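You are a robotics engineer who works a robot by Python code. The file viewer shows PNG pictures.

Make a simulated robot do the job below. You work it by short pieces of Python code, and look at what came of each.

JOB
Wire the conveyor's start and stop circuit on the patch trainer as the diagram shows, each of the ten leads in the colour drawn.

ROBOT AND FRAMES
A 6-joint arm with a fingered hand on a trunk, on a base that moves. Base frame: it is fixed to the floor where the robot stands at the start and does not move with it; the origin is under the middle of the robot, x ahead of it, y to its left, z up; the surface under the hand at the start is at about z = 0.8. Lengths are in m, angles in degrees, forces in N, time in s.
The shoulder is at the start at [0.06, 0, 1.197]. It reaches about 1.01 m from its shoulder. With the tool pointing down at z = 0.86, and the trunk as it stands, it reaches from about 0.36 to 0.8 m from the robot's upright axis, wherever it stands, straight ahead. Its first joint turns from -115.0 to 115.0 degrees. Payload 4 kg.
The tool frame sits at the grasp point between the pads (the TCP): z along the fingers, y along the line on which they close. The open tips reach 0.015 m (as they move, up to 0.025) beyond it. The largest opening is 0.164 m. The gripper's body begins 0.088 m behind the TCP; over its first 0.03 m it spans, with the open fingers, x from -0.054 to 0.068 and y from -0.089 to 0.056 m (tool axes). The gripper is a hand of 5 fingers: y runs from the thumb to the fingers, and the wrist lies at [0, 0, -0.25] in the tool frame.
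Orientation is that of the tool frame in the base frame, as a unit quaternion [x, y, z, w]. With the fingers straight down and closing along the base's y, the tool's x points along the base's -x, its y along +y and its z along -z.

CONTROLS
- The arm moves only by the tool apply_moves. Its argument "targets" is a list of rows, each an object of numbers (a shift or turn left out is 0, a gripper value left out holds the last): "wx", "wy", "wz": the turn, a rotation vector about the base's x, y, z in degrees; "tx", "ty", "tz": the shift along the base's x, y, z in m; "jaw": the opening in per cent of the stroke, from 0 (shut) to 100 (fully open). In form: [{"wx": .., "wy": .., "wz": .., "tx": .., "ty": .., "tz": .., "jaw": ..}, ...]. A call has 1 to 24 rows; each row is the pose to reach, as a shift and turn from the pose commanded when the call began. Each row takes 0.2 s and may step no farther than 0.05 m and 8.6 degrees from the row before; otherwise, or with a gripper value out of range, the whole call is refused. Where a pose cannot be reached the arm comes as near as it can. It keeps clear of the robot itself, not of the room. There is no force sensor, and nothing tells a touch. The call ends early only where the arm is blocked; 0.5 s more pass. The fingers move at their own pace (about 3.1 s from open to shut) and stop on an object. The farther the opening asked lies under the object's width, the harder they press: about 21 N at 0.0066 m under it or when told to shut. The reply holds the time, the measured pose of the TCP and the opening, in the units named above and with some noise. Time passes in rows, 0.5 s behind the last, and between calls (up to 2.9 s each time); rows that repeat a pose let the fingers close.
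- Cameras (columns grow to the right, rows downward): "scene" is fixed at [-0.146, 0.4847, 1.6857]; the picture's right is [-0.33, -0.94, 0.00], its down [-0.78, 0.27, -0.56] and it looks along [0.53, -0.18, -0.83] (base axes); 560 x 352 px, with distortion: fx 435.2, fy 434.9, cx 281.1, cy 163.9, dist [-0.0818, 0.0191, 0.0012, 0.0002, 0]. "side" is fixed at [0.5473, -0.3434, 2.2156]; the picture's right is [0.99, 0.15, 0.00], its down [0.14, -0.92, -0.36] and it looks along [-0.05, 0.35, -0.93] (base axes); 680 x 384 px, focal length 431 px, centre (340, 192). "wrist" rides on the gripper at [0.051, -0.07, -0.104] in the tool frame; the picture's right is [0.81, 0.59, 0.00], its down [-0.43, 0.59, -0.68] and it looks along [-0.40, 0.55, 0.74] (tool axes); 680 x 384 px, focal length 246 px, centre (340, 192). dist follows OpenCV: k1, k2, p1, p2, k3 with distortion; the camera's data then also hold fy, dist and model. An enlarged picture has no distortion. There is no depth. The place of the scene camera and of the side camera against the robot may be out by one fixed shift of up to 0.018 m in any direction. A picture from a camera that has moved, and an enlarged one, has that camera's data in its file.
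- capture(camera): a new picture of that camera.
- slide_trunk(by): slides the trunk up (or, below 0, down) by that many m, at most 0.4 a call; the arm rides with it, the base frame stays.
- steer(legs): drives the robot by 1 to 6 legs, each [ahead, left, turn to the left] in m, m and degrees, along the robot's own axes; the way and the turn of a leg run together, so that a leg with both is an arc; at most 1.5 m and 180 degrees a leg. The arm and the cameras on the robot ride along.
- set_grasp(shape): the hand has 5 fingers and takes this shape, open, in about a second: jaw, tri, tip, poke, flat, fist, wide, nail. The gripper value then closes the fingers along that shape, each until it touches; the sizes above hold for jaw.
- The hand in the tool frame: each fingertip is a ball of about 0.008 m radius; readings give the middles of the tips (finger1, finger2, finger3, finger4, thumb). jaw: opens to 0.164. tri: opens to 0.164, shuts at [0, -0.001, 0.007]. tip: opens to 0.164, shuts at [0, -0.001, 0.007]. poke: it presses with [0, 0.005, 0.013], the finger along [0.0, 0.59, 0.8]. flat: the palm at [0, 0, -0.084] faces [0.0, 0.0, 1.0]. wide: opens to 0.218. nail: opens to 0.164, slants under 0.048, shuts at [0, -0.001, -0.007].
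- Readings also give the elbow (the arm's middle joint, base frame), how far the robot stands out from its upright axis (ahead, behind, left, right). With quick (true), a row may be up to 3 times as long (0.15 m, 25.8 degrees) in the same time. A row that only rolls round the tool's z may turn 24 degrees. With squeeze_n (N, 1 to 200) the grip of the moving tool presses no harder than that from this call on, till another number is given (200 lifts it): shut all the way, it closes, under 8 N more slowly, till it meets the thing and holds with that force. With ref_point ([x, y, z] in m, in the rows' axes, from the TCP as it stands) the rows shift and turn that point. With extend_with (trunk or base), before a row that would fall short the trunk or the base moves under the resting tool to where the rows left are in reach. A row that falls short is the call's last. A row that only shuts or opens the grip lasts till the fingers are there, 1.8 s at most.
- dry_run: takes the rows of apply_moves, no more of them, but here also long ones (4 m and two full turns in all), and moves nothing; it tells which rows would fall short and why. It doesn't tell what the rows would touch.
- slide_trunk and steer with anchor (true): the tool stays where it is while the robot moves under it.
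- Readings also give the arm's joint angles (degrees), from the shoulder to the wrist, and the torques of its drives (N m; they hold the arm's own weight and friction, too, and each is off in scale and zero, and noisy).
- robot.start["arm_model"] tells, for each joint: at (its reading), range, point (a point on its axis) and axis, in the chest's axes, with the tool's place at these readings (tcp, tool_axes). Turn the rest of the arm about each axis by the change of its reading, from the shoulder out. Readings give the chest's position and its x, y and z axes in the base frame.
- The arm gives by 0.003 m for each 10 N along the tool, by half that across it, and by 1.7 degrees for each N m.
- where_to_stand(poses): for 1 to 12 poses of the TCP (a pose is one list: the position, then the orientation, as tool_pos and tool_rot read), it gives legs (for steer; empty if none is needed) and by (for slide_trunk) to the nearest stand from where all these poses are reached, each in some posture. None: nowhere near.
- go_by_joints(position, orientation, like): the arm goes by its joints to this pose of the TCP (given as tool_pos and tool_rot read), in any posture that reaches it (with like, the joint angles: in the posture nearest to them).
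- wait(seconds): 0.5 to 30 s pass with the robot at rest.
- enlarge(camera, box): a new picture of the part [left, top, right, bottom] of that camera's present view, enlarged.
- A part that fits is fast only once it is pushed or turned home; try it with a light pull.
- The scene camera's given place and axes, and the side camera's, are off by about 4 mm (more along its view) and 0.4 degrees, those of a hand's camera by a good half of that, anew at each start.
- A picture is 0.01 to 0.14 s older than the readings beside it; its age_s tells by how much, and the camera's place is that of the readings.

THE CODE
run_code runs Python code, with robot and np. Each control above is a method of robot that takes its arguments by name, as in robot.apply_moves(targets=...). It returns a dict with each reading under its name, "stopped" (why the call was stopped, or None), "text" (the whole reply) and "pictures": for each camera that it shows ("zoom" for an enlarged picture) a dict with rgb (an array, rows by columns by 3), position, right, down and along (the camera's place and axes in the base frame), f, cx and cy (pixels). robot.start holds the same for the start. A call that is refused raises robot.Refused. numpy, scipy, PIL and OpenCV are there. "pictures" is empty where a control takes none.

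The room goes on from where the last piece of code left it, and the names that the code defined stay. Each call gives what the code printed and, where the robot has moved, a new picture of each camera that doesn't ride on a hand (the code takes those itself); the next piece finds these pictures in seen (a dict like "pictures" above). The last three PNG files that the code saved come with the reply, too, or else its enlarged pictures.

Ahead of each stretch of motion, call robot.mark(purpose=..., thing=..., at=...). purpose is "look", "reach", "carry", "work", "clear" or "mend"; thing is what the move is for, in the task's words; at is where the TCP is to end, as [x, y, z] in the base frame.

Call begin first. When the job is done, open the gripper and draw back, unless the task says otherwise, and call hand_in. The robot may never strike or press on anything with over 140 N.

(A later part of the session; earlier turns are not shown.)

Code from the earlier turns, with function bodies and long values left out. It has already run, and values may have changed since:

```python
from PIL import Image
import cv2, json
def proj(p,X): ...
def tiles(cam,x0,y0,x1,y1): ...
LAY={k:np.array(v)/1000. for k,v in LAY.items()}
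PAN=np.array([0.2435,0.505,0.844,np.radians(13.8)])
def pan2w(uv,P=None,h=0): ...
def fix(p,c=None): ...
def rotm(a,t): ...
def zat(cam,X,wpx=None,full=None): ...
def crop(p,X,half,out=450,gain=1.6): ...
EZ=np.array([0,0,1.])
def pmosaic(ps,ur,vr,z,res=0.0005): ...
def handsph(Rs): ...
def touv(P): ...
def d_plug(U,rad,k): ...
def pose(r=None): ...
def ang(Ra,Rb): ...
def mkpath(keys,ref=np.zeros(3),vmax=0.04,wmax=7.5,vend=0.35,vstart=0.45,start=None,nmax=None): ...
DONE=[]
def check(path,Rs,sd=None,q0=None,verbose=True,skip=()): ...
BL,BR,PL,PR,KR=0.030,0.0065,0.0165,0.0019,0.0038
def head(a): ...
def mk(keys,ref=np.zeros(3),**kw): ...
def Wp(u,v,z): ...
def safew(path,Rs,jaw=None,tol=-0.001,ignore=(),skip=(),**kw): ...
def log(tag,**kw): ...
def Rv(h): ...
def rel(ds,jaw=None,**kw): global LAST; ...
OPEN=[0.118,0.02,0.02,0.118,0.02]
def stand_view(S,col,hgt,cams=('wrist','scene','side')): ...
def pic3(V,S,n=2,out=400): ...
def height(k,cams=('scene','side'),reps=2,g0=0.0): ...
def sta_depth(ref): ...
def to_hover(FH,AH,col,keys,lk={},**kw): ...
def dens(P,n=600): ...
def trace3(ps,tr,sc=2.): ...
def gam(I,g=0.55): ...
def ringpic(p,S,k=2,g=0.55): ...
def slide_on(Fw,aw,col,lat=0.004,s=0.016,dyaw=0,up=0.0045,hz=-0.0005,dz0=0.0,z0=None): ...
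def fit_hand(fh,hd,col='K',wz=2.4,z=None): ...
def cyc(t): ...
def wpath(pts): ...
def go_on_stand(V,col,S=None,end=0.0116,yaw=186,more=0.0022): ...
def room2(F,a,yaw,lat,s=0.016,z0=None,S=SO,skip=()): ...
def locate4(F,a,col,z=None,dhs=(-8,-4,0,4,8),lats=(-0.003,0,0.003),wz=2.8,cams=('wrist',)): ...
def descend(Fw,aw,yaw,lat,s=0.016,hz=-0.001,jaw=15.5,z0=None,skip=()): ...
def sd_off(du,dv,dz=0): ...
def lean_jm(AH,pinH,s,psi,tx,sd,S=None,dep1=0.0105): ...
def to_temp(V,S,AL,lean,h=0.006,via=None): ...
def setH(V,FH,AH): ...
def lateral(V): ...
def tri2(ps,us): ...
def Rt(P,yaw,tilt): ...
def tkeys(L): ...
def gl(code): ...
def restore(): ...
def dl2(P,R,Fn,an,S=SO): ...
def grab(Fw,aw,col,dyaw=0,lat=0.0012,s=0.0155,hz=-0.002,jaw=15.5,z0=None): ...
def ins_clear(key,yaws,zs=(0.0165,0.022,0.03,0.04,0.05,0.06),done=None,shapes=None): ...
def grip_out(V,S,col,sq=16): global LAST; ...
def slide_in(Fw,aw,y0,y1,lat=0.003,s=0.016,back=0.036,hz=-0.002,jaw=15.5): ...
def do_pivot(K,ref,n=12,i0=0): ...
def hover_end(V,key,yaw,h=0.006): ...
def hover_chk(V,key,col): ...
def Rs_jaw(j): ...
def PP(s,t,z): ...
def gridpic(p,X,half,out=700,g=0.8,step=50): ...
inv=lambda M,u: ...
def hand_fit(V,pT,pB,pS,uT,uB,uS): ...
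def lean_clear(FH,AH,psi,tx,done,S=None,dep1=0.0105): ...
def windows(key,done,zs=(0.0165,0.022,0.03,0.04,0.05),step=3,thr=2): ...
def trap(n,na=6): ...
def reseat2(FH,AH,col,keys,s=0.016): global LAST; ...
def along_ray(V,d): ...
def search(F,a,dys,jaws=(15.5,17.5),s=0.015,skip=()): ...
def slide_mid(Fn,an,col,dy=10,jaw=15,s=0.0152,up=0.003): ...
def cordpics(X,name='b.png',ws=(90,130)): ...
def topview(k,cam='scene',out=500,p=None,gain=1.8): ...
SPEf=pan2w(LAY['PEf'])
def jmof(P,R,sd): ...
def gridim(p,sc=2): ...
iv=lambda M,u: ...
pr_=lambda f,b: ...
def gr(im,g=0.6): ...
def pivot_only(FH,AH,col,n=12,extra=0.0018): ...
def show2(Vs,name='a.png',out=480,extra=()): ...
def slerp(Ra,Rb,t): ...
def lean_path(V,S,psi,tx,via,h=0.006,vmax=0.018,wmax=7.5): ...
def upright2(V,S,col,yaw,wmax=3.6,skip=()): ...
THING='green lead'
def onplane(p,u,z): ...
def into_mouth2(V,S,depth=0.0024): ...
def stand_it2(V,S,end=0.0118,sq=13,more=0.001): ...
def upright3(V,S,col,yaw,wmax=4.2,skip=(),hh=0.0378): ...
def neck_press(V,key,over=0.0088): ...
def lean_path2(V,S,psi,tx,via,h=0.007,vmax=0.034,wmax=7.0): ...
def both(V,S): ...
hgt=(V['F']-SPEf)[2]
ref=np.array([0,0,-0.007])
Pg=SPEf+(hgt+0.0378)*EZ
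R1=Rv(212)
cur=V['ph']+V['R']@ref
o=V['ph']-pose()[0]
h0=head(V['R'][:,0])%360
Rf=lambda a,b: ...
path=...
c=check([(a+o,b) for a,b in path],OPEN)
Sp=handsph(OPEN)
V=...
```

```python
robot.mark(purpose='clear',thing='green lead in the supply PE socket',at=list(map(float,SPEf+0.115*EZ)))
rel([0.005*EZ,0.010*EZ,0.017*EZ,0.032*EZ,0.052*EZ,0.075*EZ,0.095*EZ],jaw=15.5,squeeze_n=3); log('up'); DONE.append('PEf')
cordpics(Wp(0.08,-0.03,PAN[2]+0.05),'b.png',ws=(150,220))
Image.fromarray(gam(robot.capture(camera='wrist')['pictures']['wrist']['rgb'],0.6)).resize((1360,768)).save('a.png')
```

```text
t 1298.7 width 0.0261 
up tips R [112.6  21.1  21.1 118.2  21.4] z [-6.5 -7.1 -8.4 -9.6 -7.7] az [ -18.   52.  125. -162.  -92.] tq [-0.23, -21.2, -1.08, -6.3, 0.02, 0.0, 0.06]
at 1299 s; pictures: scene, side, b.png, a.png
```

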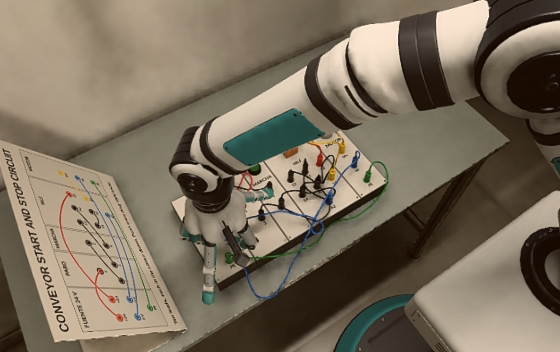

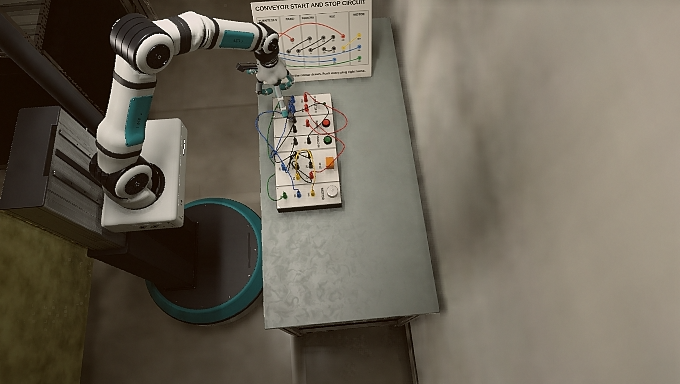

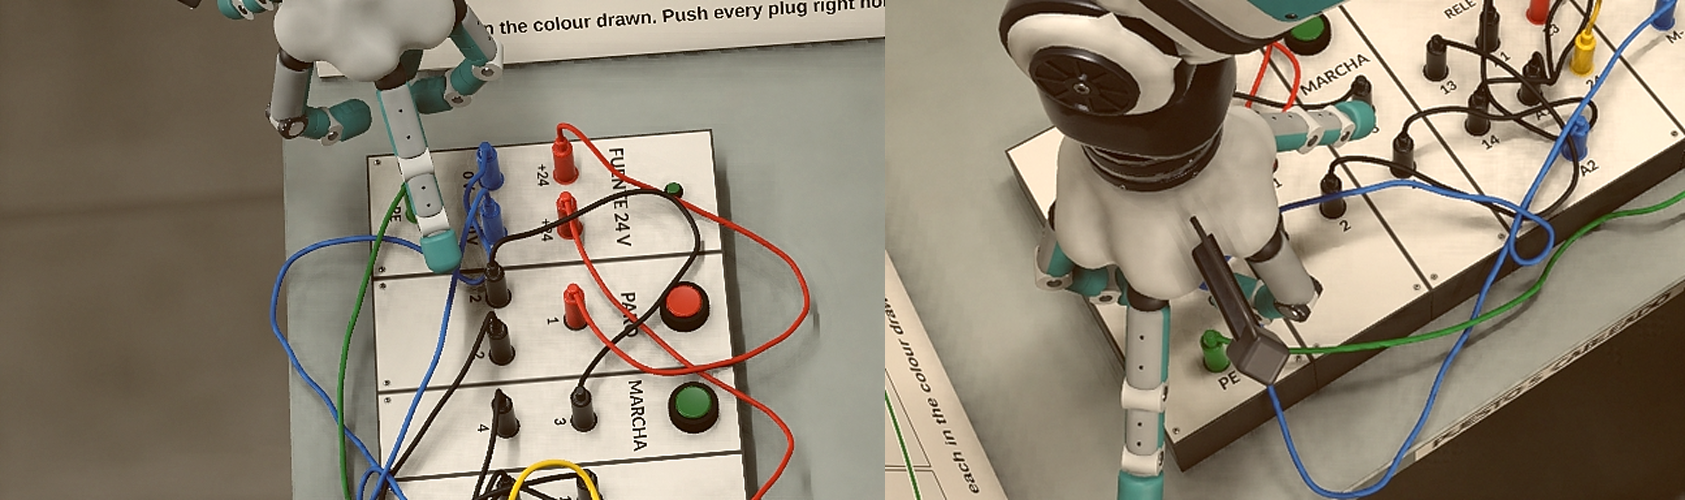

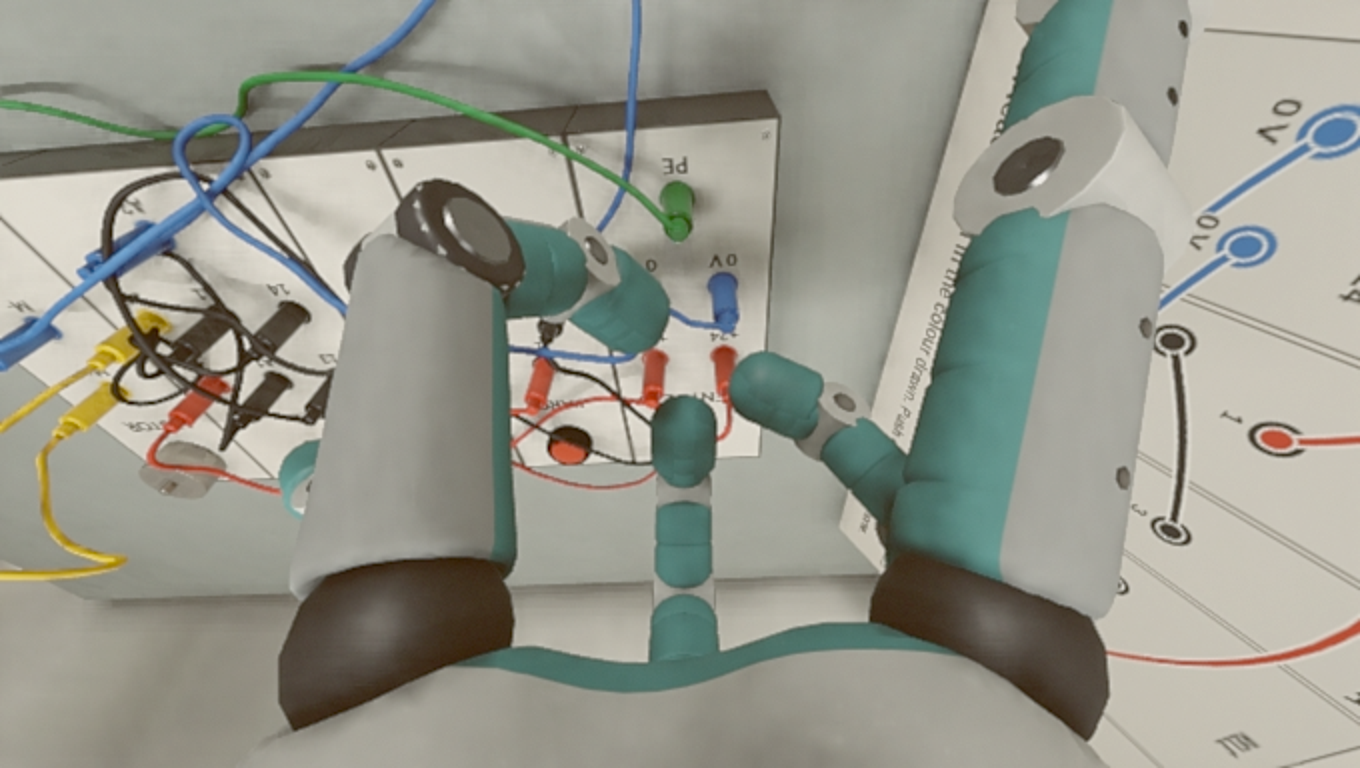

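```python
E=Wp(0.60,-0.06,PAN[2]+0.22)
robot.mark(purpose='clear',thing='patch trainer',at=list(map(float,E)))
keys=[(Wp(0.05,-0.052,PAN[2]+0.18),Rv(210)),(Wp(0.2,-0.055,PAN[2]+0.225),Rv(200)),(Wp(0.42,-0.055,PAN[2]+0.23),Rv(184)),(E,Rv(172))]
path=mk(keys,vmax=0.046,wmax=8.4,vend=0.25,vstart=0.4); n=len(path)
safew(path,OPEN,jaw=[15.5]*3+list(np.minimum(80,15.5+6.4*np.arange(1,n-2))))
for k in DONE:
    h=height(k); print(k,'%.2f'%h[0],np.round(h[1],1),'%.2f'%h[3],h[2])
print(len(DONE),len(LAY))
ts=tiles('side',245,85,360,220); Image.fromarray(pmosaic(ts,(-0.09,0.46),(-0.17,0.22),PAN[2]+0.03,0.0003)).save('a.png')
p=zat('scene',Wp(0.19,0.01,PAN[2]+0.02),290); Image.fromarray(gam(p['rgb'],0.8)).resize((1680,1050),Image.BICUBIC).save('b.png')
z=robot.enlarge(camera='side',box=[245,0,385,88])['pictures']['zoom']; Image.fromarray(z['rgb']).resize((z['rgb'].shape[1]*2,z['rgb'].shape[0]*2),Image.BICUBIC).save('c.png')
```

```text
rows 16 joint margin 18 chest 0.147 step 7 min q5 46 end [ 28.   8. 122.   0.  50. -21.] {}
t 1303.0 err mm [-1.2 -0.8  1.8] deg 0.32 width 0.1308 q [28.4, 7.3, 0.0, 121.8, 0.2, 51.0, -20.7]
23 -0.47 [-0.1  0. ] 0.12 [[12, 10, 8, 8], [10, 10, 8, 8]]
4 -0.31 [ 0.3 -0.2] 0.12 [[14, 10, 8, 7], [15, 10, 8, 7]]
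A1u -0.30 [0.1 0.2] 0.16 [[11, 10, 8, 4], [17, 10, 8, 8]]
A2 -0.36 [-0.3  0.1] 0.19 [[14, 6, 2, 7], [11, 10, 8, 5]]
0Vl -0.66 [0.2 0.1] 0.12 [[17, 10, 5, 11], [15, 10, 7, 11]]
+24r -0.42 [0.6 0.3] 0.14 [[17, 8, 6, 10], [14, 8, 8, 11]]
A1l 0.30 [-0.5 -0.3] 0.16 [[15, 3, 4, 3], [10, 10, 8, 8]]
14 -0.28 [-0.5  0.2] 0.11 [[17, 8, 4, 5], [14, 4, 8, 8]]
3 -0.44 [0.  0.2] 0.12 [[17, 7, 8, 11], [17, 10, 8, 8]]
2l -0.20 [0.1 0.1] 0.17 [[15, 10, 2, 7], [17, 7, 7, 7]]
13 -0.30 [-0.  -0.1] 0.14 [[17, 10, 4, 11], [8, 10, 5, 8]]
2r -0.45 [0.1 0.1] 0.12 [[17, 8, 8, 7], [17, 10, 4, 7]]
1 -0.31 [0.4 0.8] 0.11 [[17, 8, 8, 9], [15, 10, 8, 11]]
+24l -0.47 [0.  0.1] 0.15 [[17, 10, 8, 7], [17, 10, 6, 8]]
M+ -0.23 [-0.3 -0.1] 0.13 [[13, 5, 8, 7], [17, 10, 8, 9]]
24 -1.26 [ 0.3 -0.5] 0.21 [[17, 7, 7, 6], [17, 8, 8, 6]]
M- -0.40 [-0.3  0.5] 0.11 [[14, 10, 6, 8], [17, 9, 8, 7]]
0Vr 0.10 [-0.  -0.5] 0.18 [[17, 10, 8, 7], [6, 10, 8, 8]]
PEm -0.22 [-0.1  0.3] 0.11 [[17, 10, 8, 8], [17, 9, 8, 7]]
PEf -0.48 [-0.7 -0.5] 0.11 [[17, 7, 8, 11], [17, 8, 8, 11]]
20 20
at 1303 s; pictures: scene, side, a.png, b.png, c.png
```

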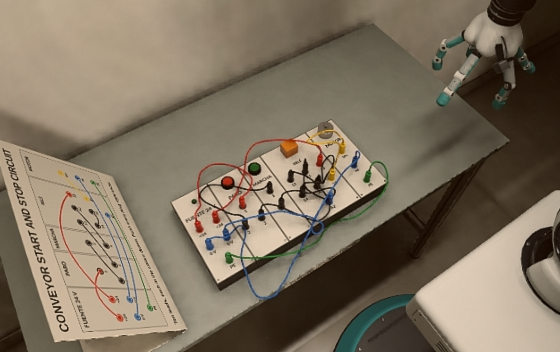

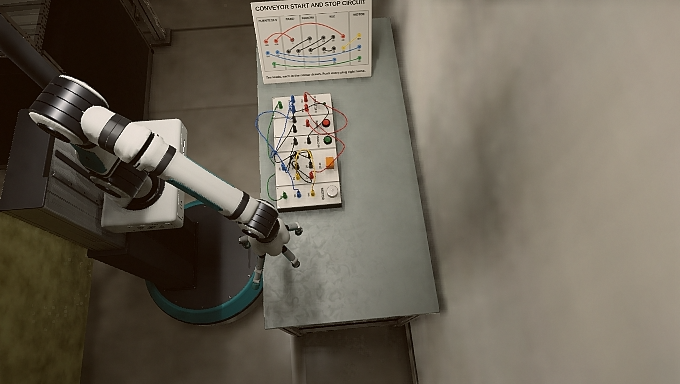

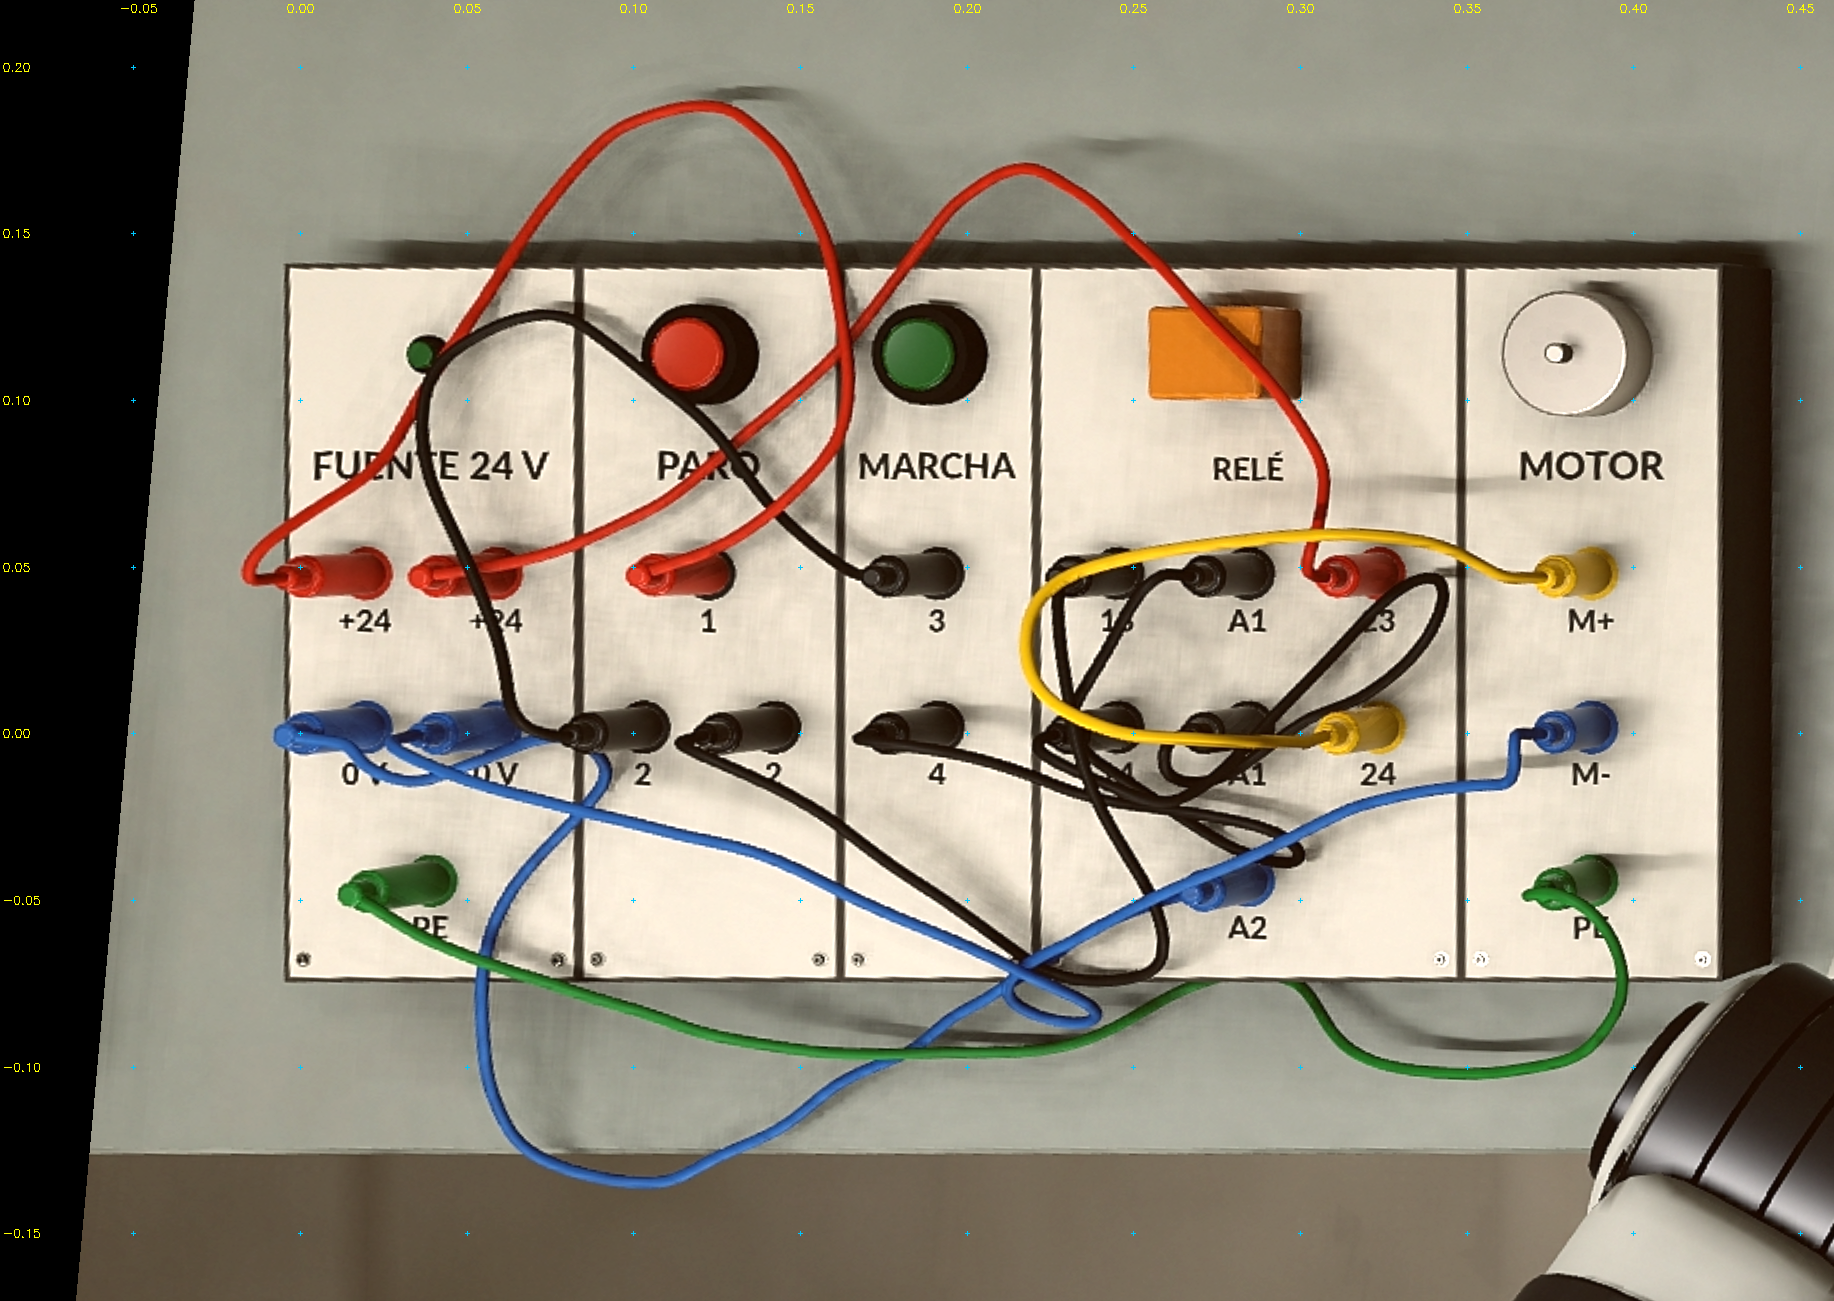

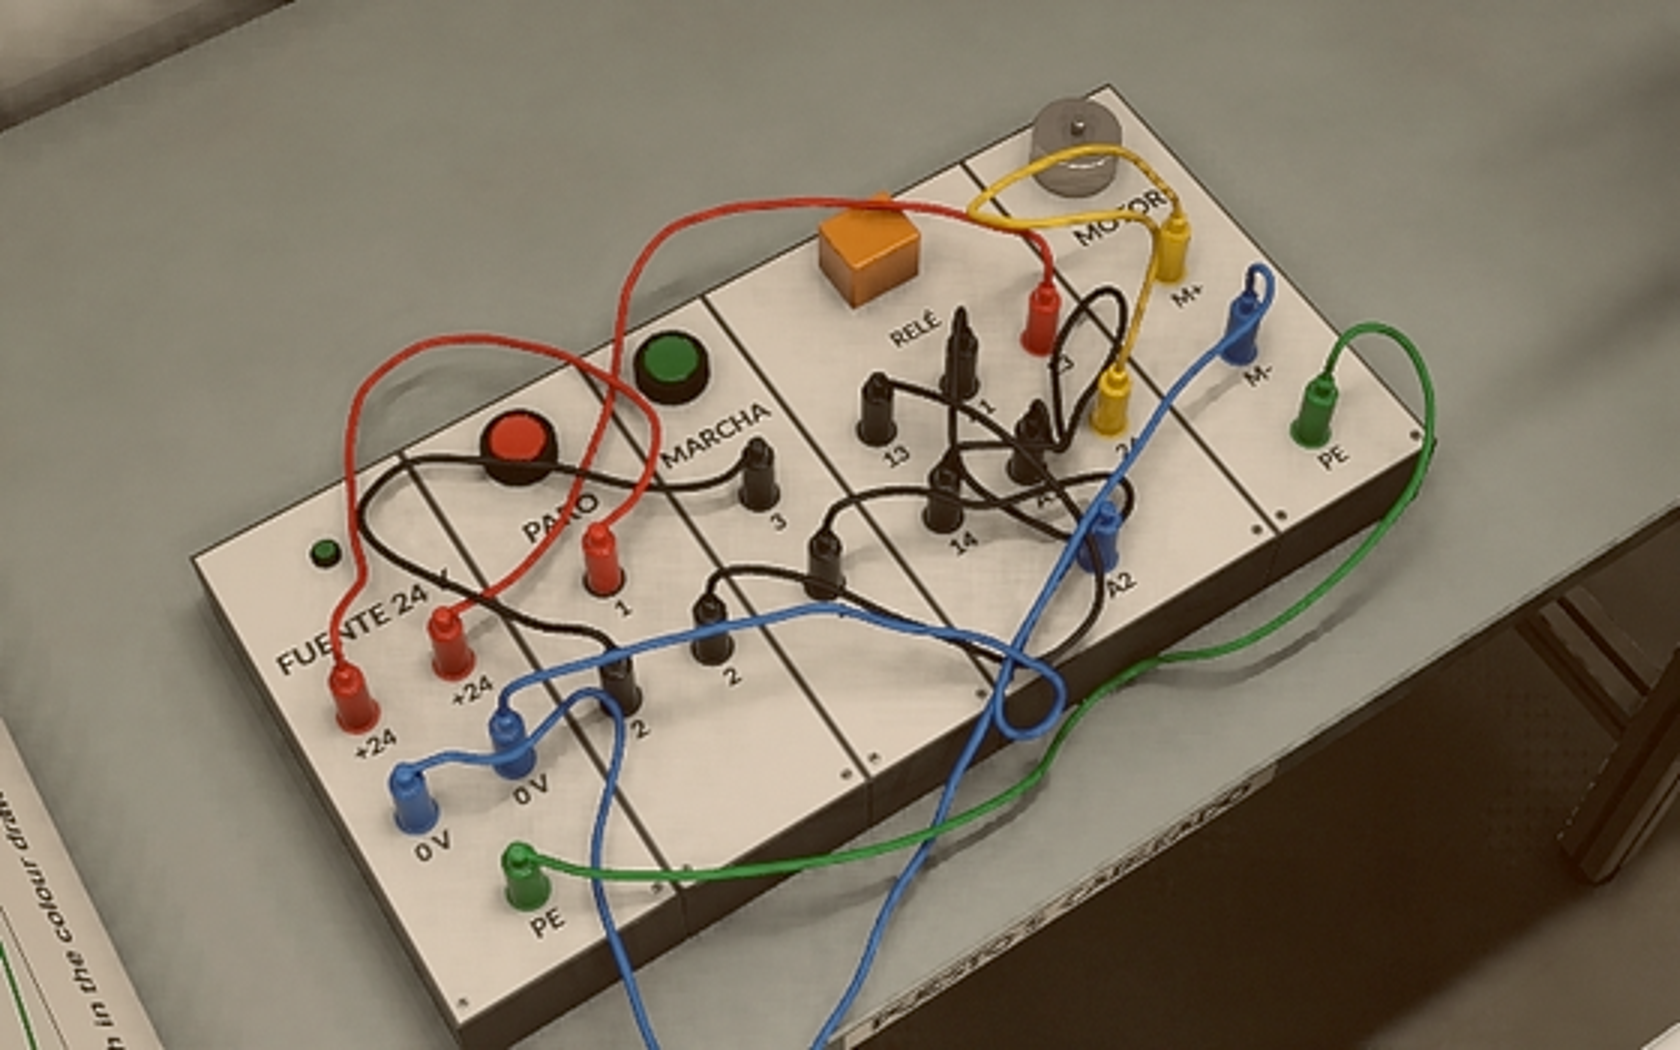

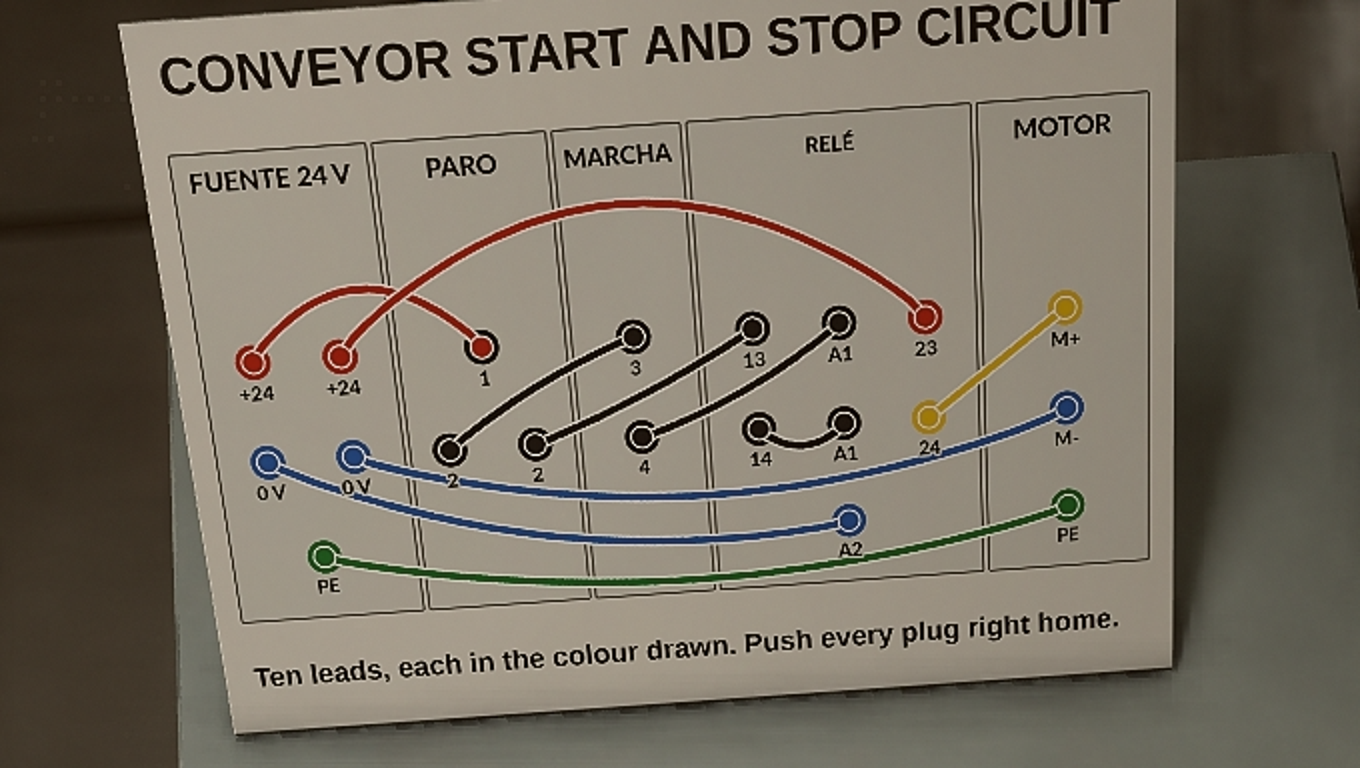

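```python
def avgp(c,X,n=6):
    zs=[zat(c,X) for _ in range(n)]; p=dict(fix(zs[0])); p['rgb']=np.mean([z['rgb'].astype(np.float32) for z in zs],0).astype(np.uint8); return p
def tv(k,c,g=0.45,out=480):
    S=pan2w(LAY[k]); p=avgp(c,S+0.02*EZ); im,M=crop(p,S+0.02*EZ,0.022 if c=='scene' else 0.018,out,1.2); im=np.ascontiguousarray(gam(im,g)); t=np.radians(np.arange(0,360,15))
    for z,r,cl_ in ((0,0.008,(255,255,0)),(0.030,BR,(0,255,255)),(0.038,0.00375,(0,255,0))):
        for q in proj(p,S+z*EZ+r*np.c_[np.cos(t),np.sin(t),0*t]): q=M@np.r_[q,1]; cv2.circle(im,(int(round(q[0])),int(round(q[1]))),1,cl_,-1)
    cv2.putText(im,k,(8,24),0,0.8,(255,0,255),2); return im
Image.fromarray(np.vstack([np.hstack([tv(k,c) for k in ('A1l','14','A1u','4')]) for c in ('scene','side')])).save('a.png')
Image.fromarray(np.vstack([np.hstack([tv(k,c,0.7) for k in ('0Vr','0Vl','PEf','PEm')]) for c in ('scene','side')])).save('b.png')
for k in ('A1l','14','A1u','0Vr','0Vl'): print(k,[np.round(height(k,cams=(c,),reps=4)[0],2) for c in ('scene','side')])
```

```text
A1l [np.float64(-0.14), np.float64(-3.01)]
14 [np.float64(-1.11), np.float64(-0.02)]
A1u [np.float64(-0.46), np.float64(-1.04)]
0Vr [np.float64(-1.16), np.float64(1.63)]
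0Vl [np.float64(-0.88), np.float64(-2.14)]
at 1303 s; pictures: a.png, b.png
```

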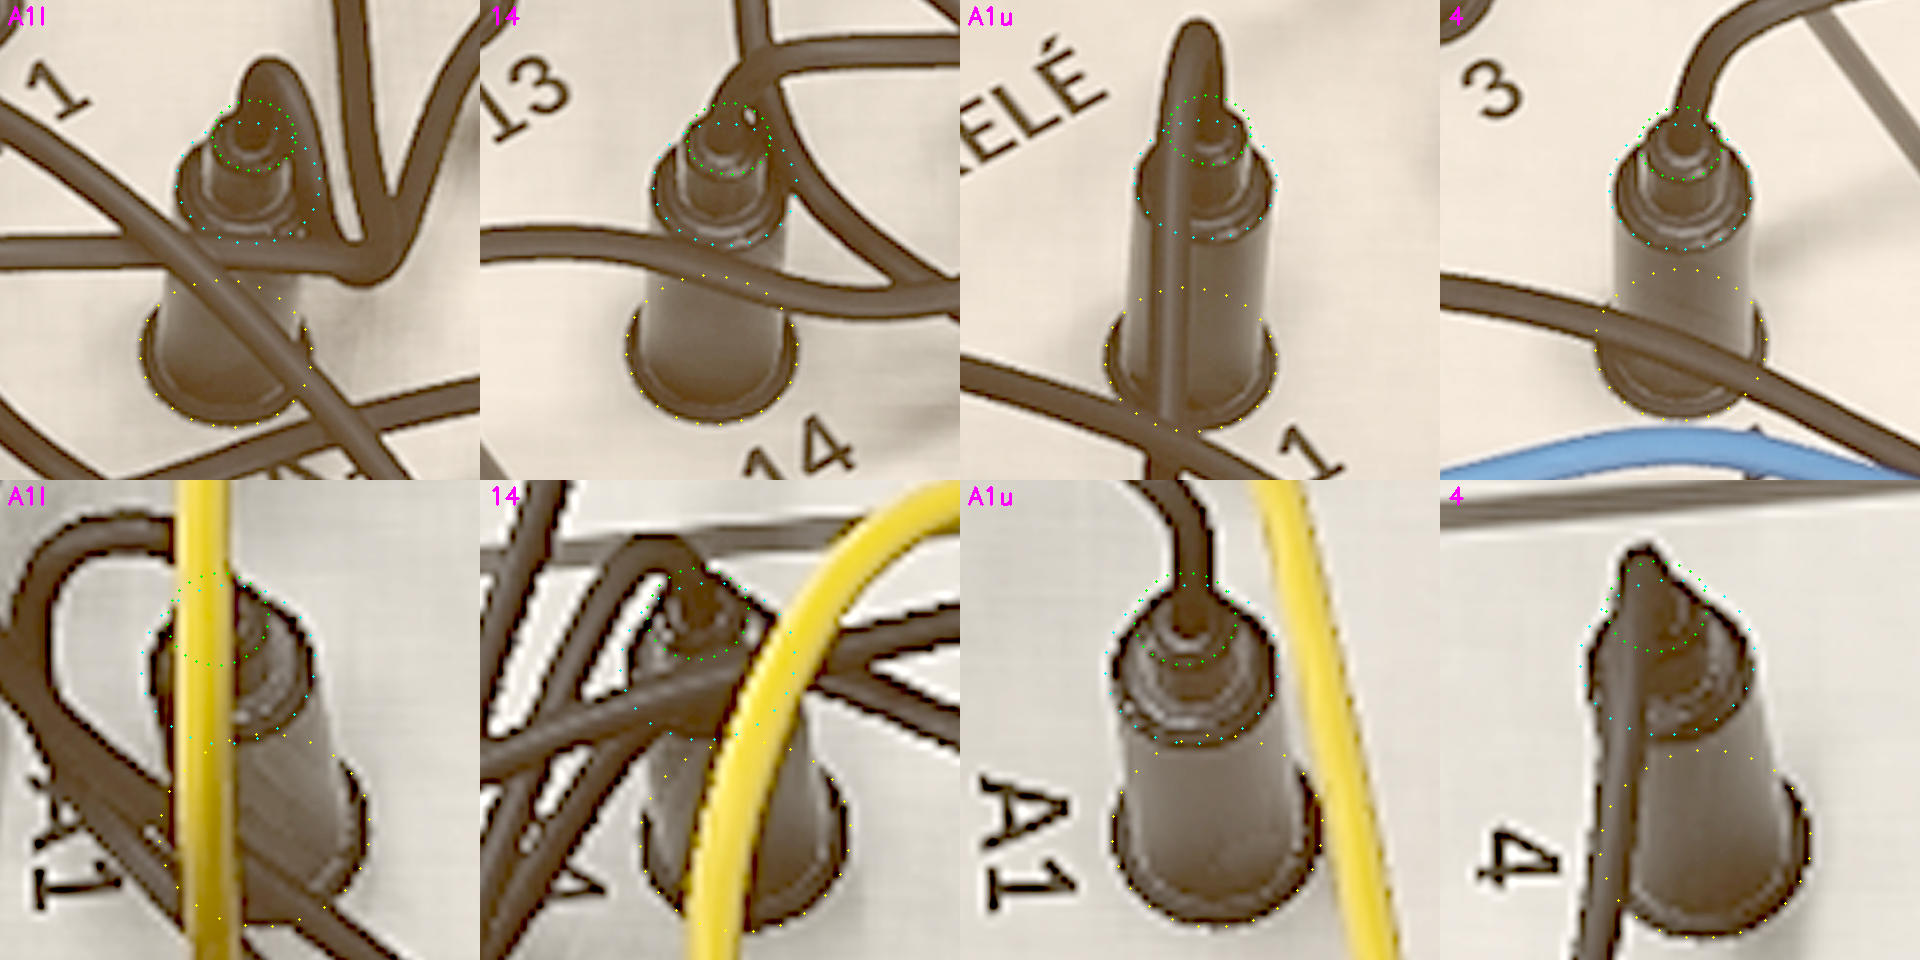

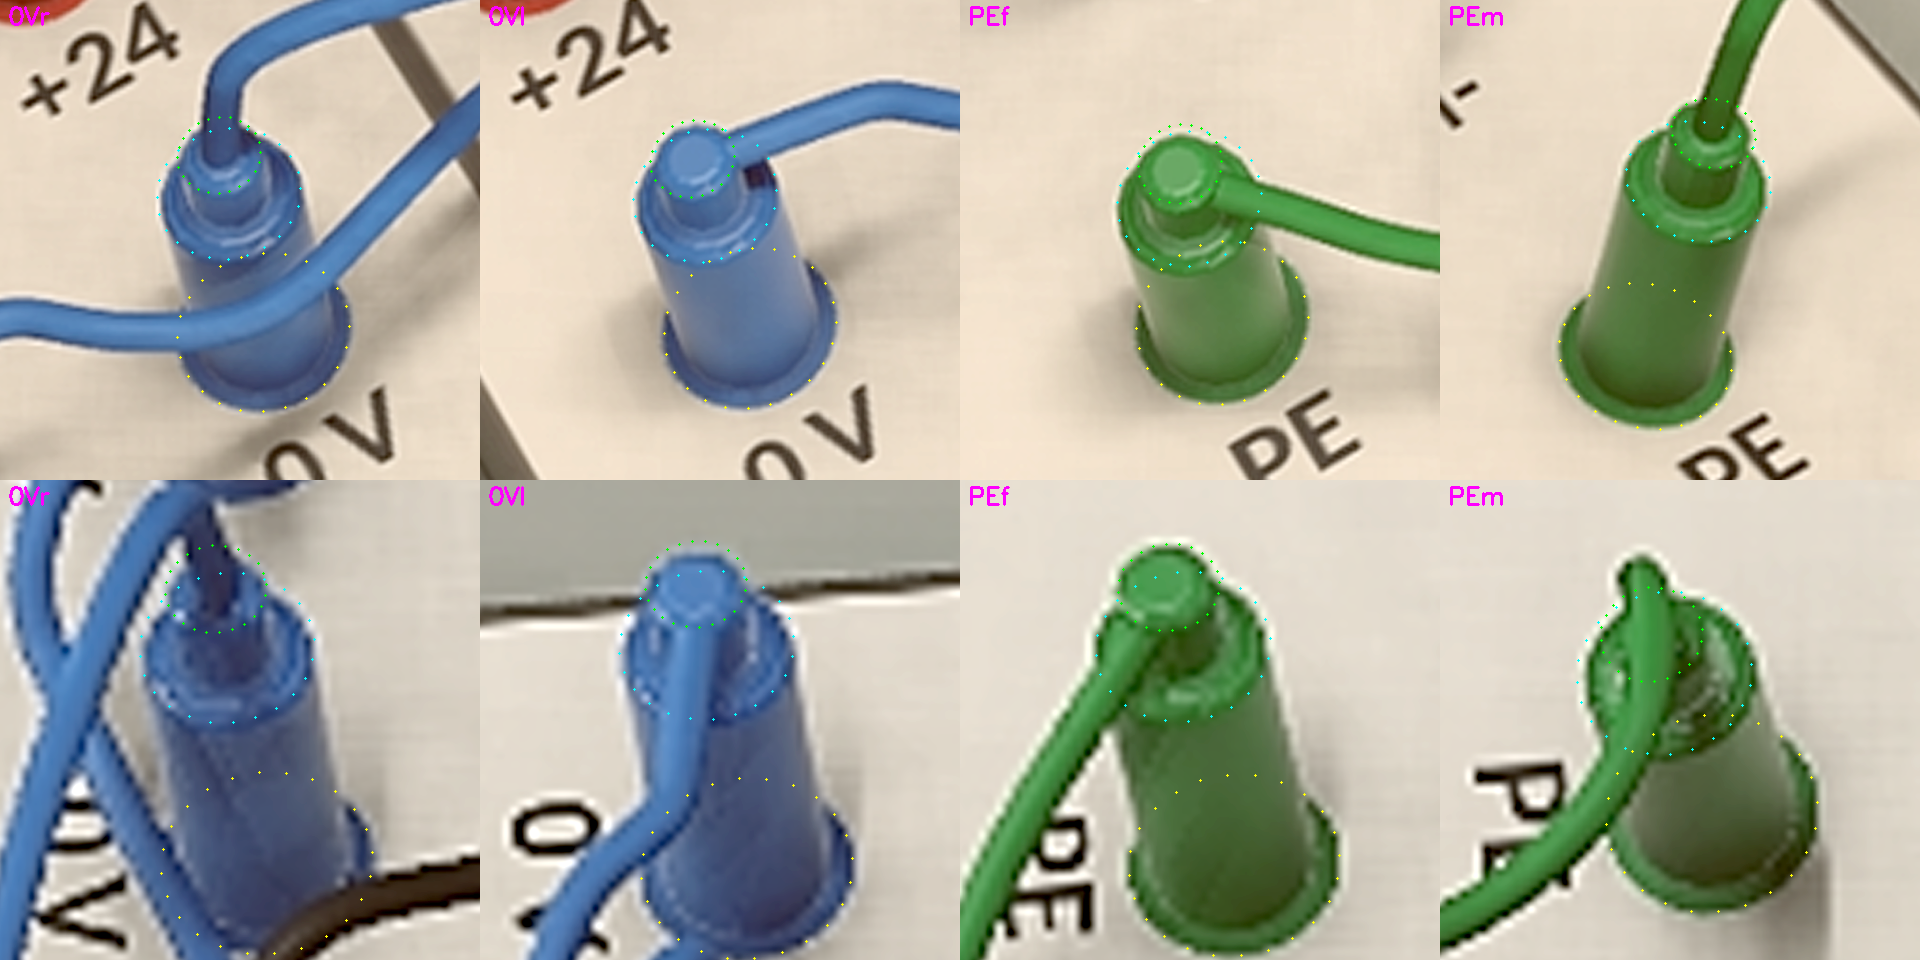

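Request:
hand_in()

```text
Handed in.
```

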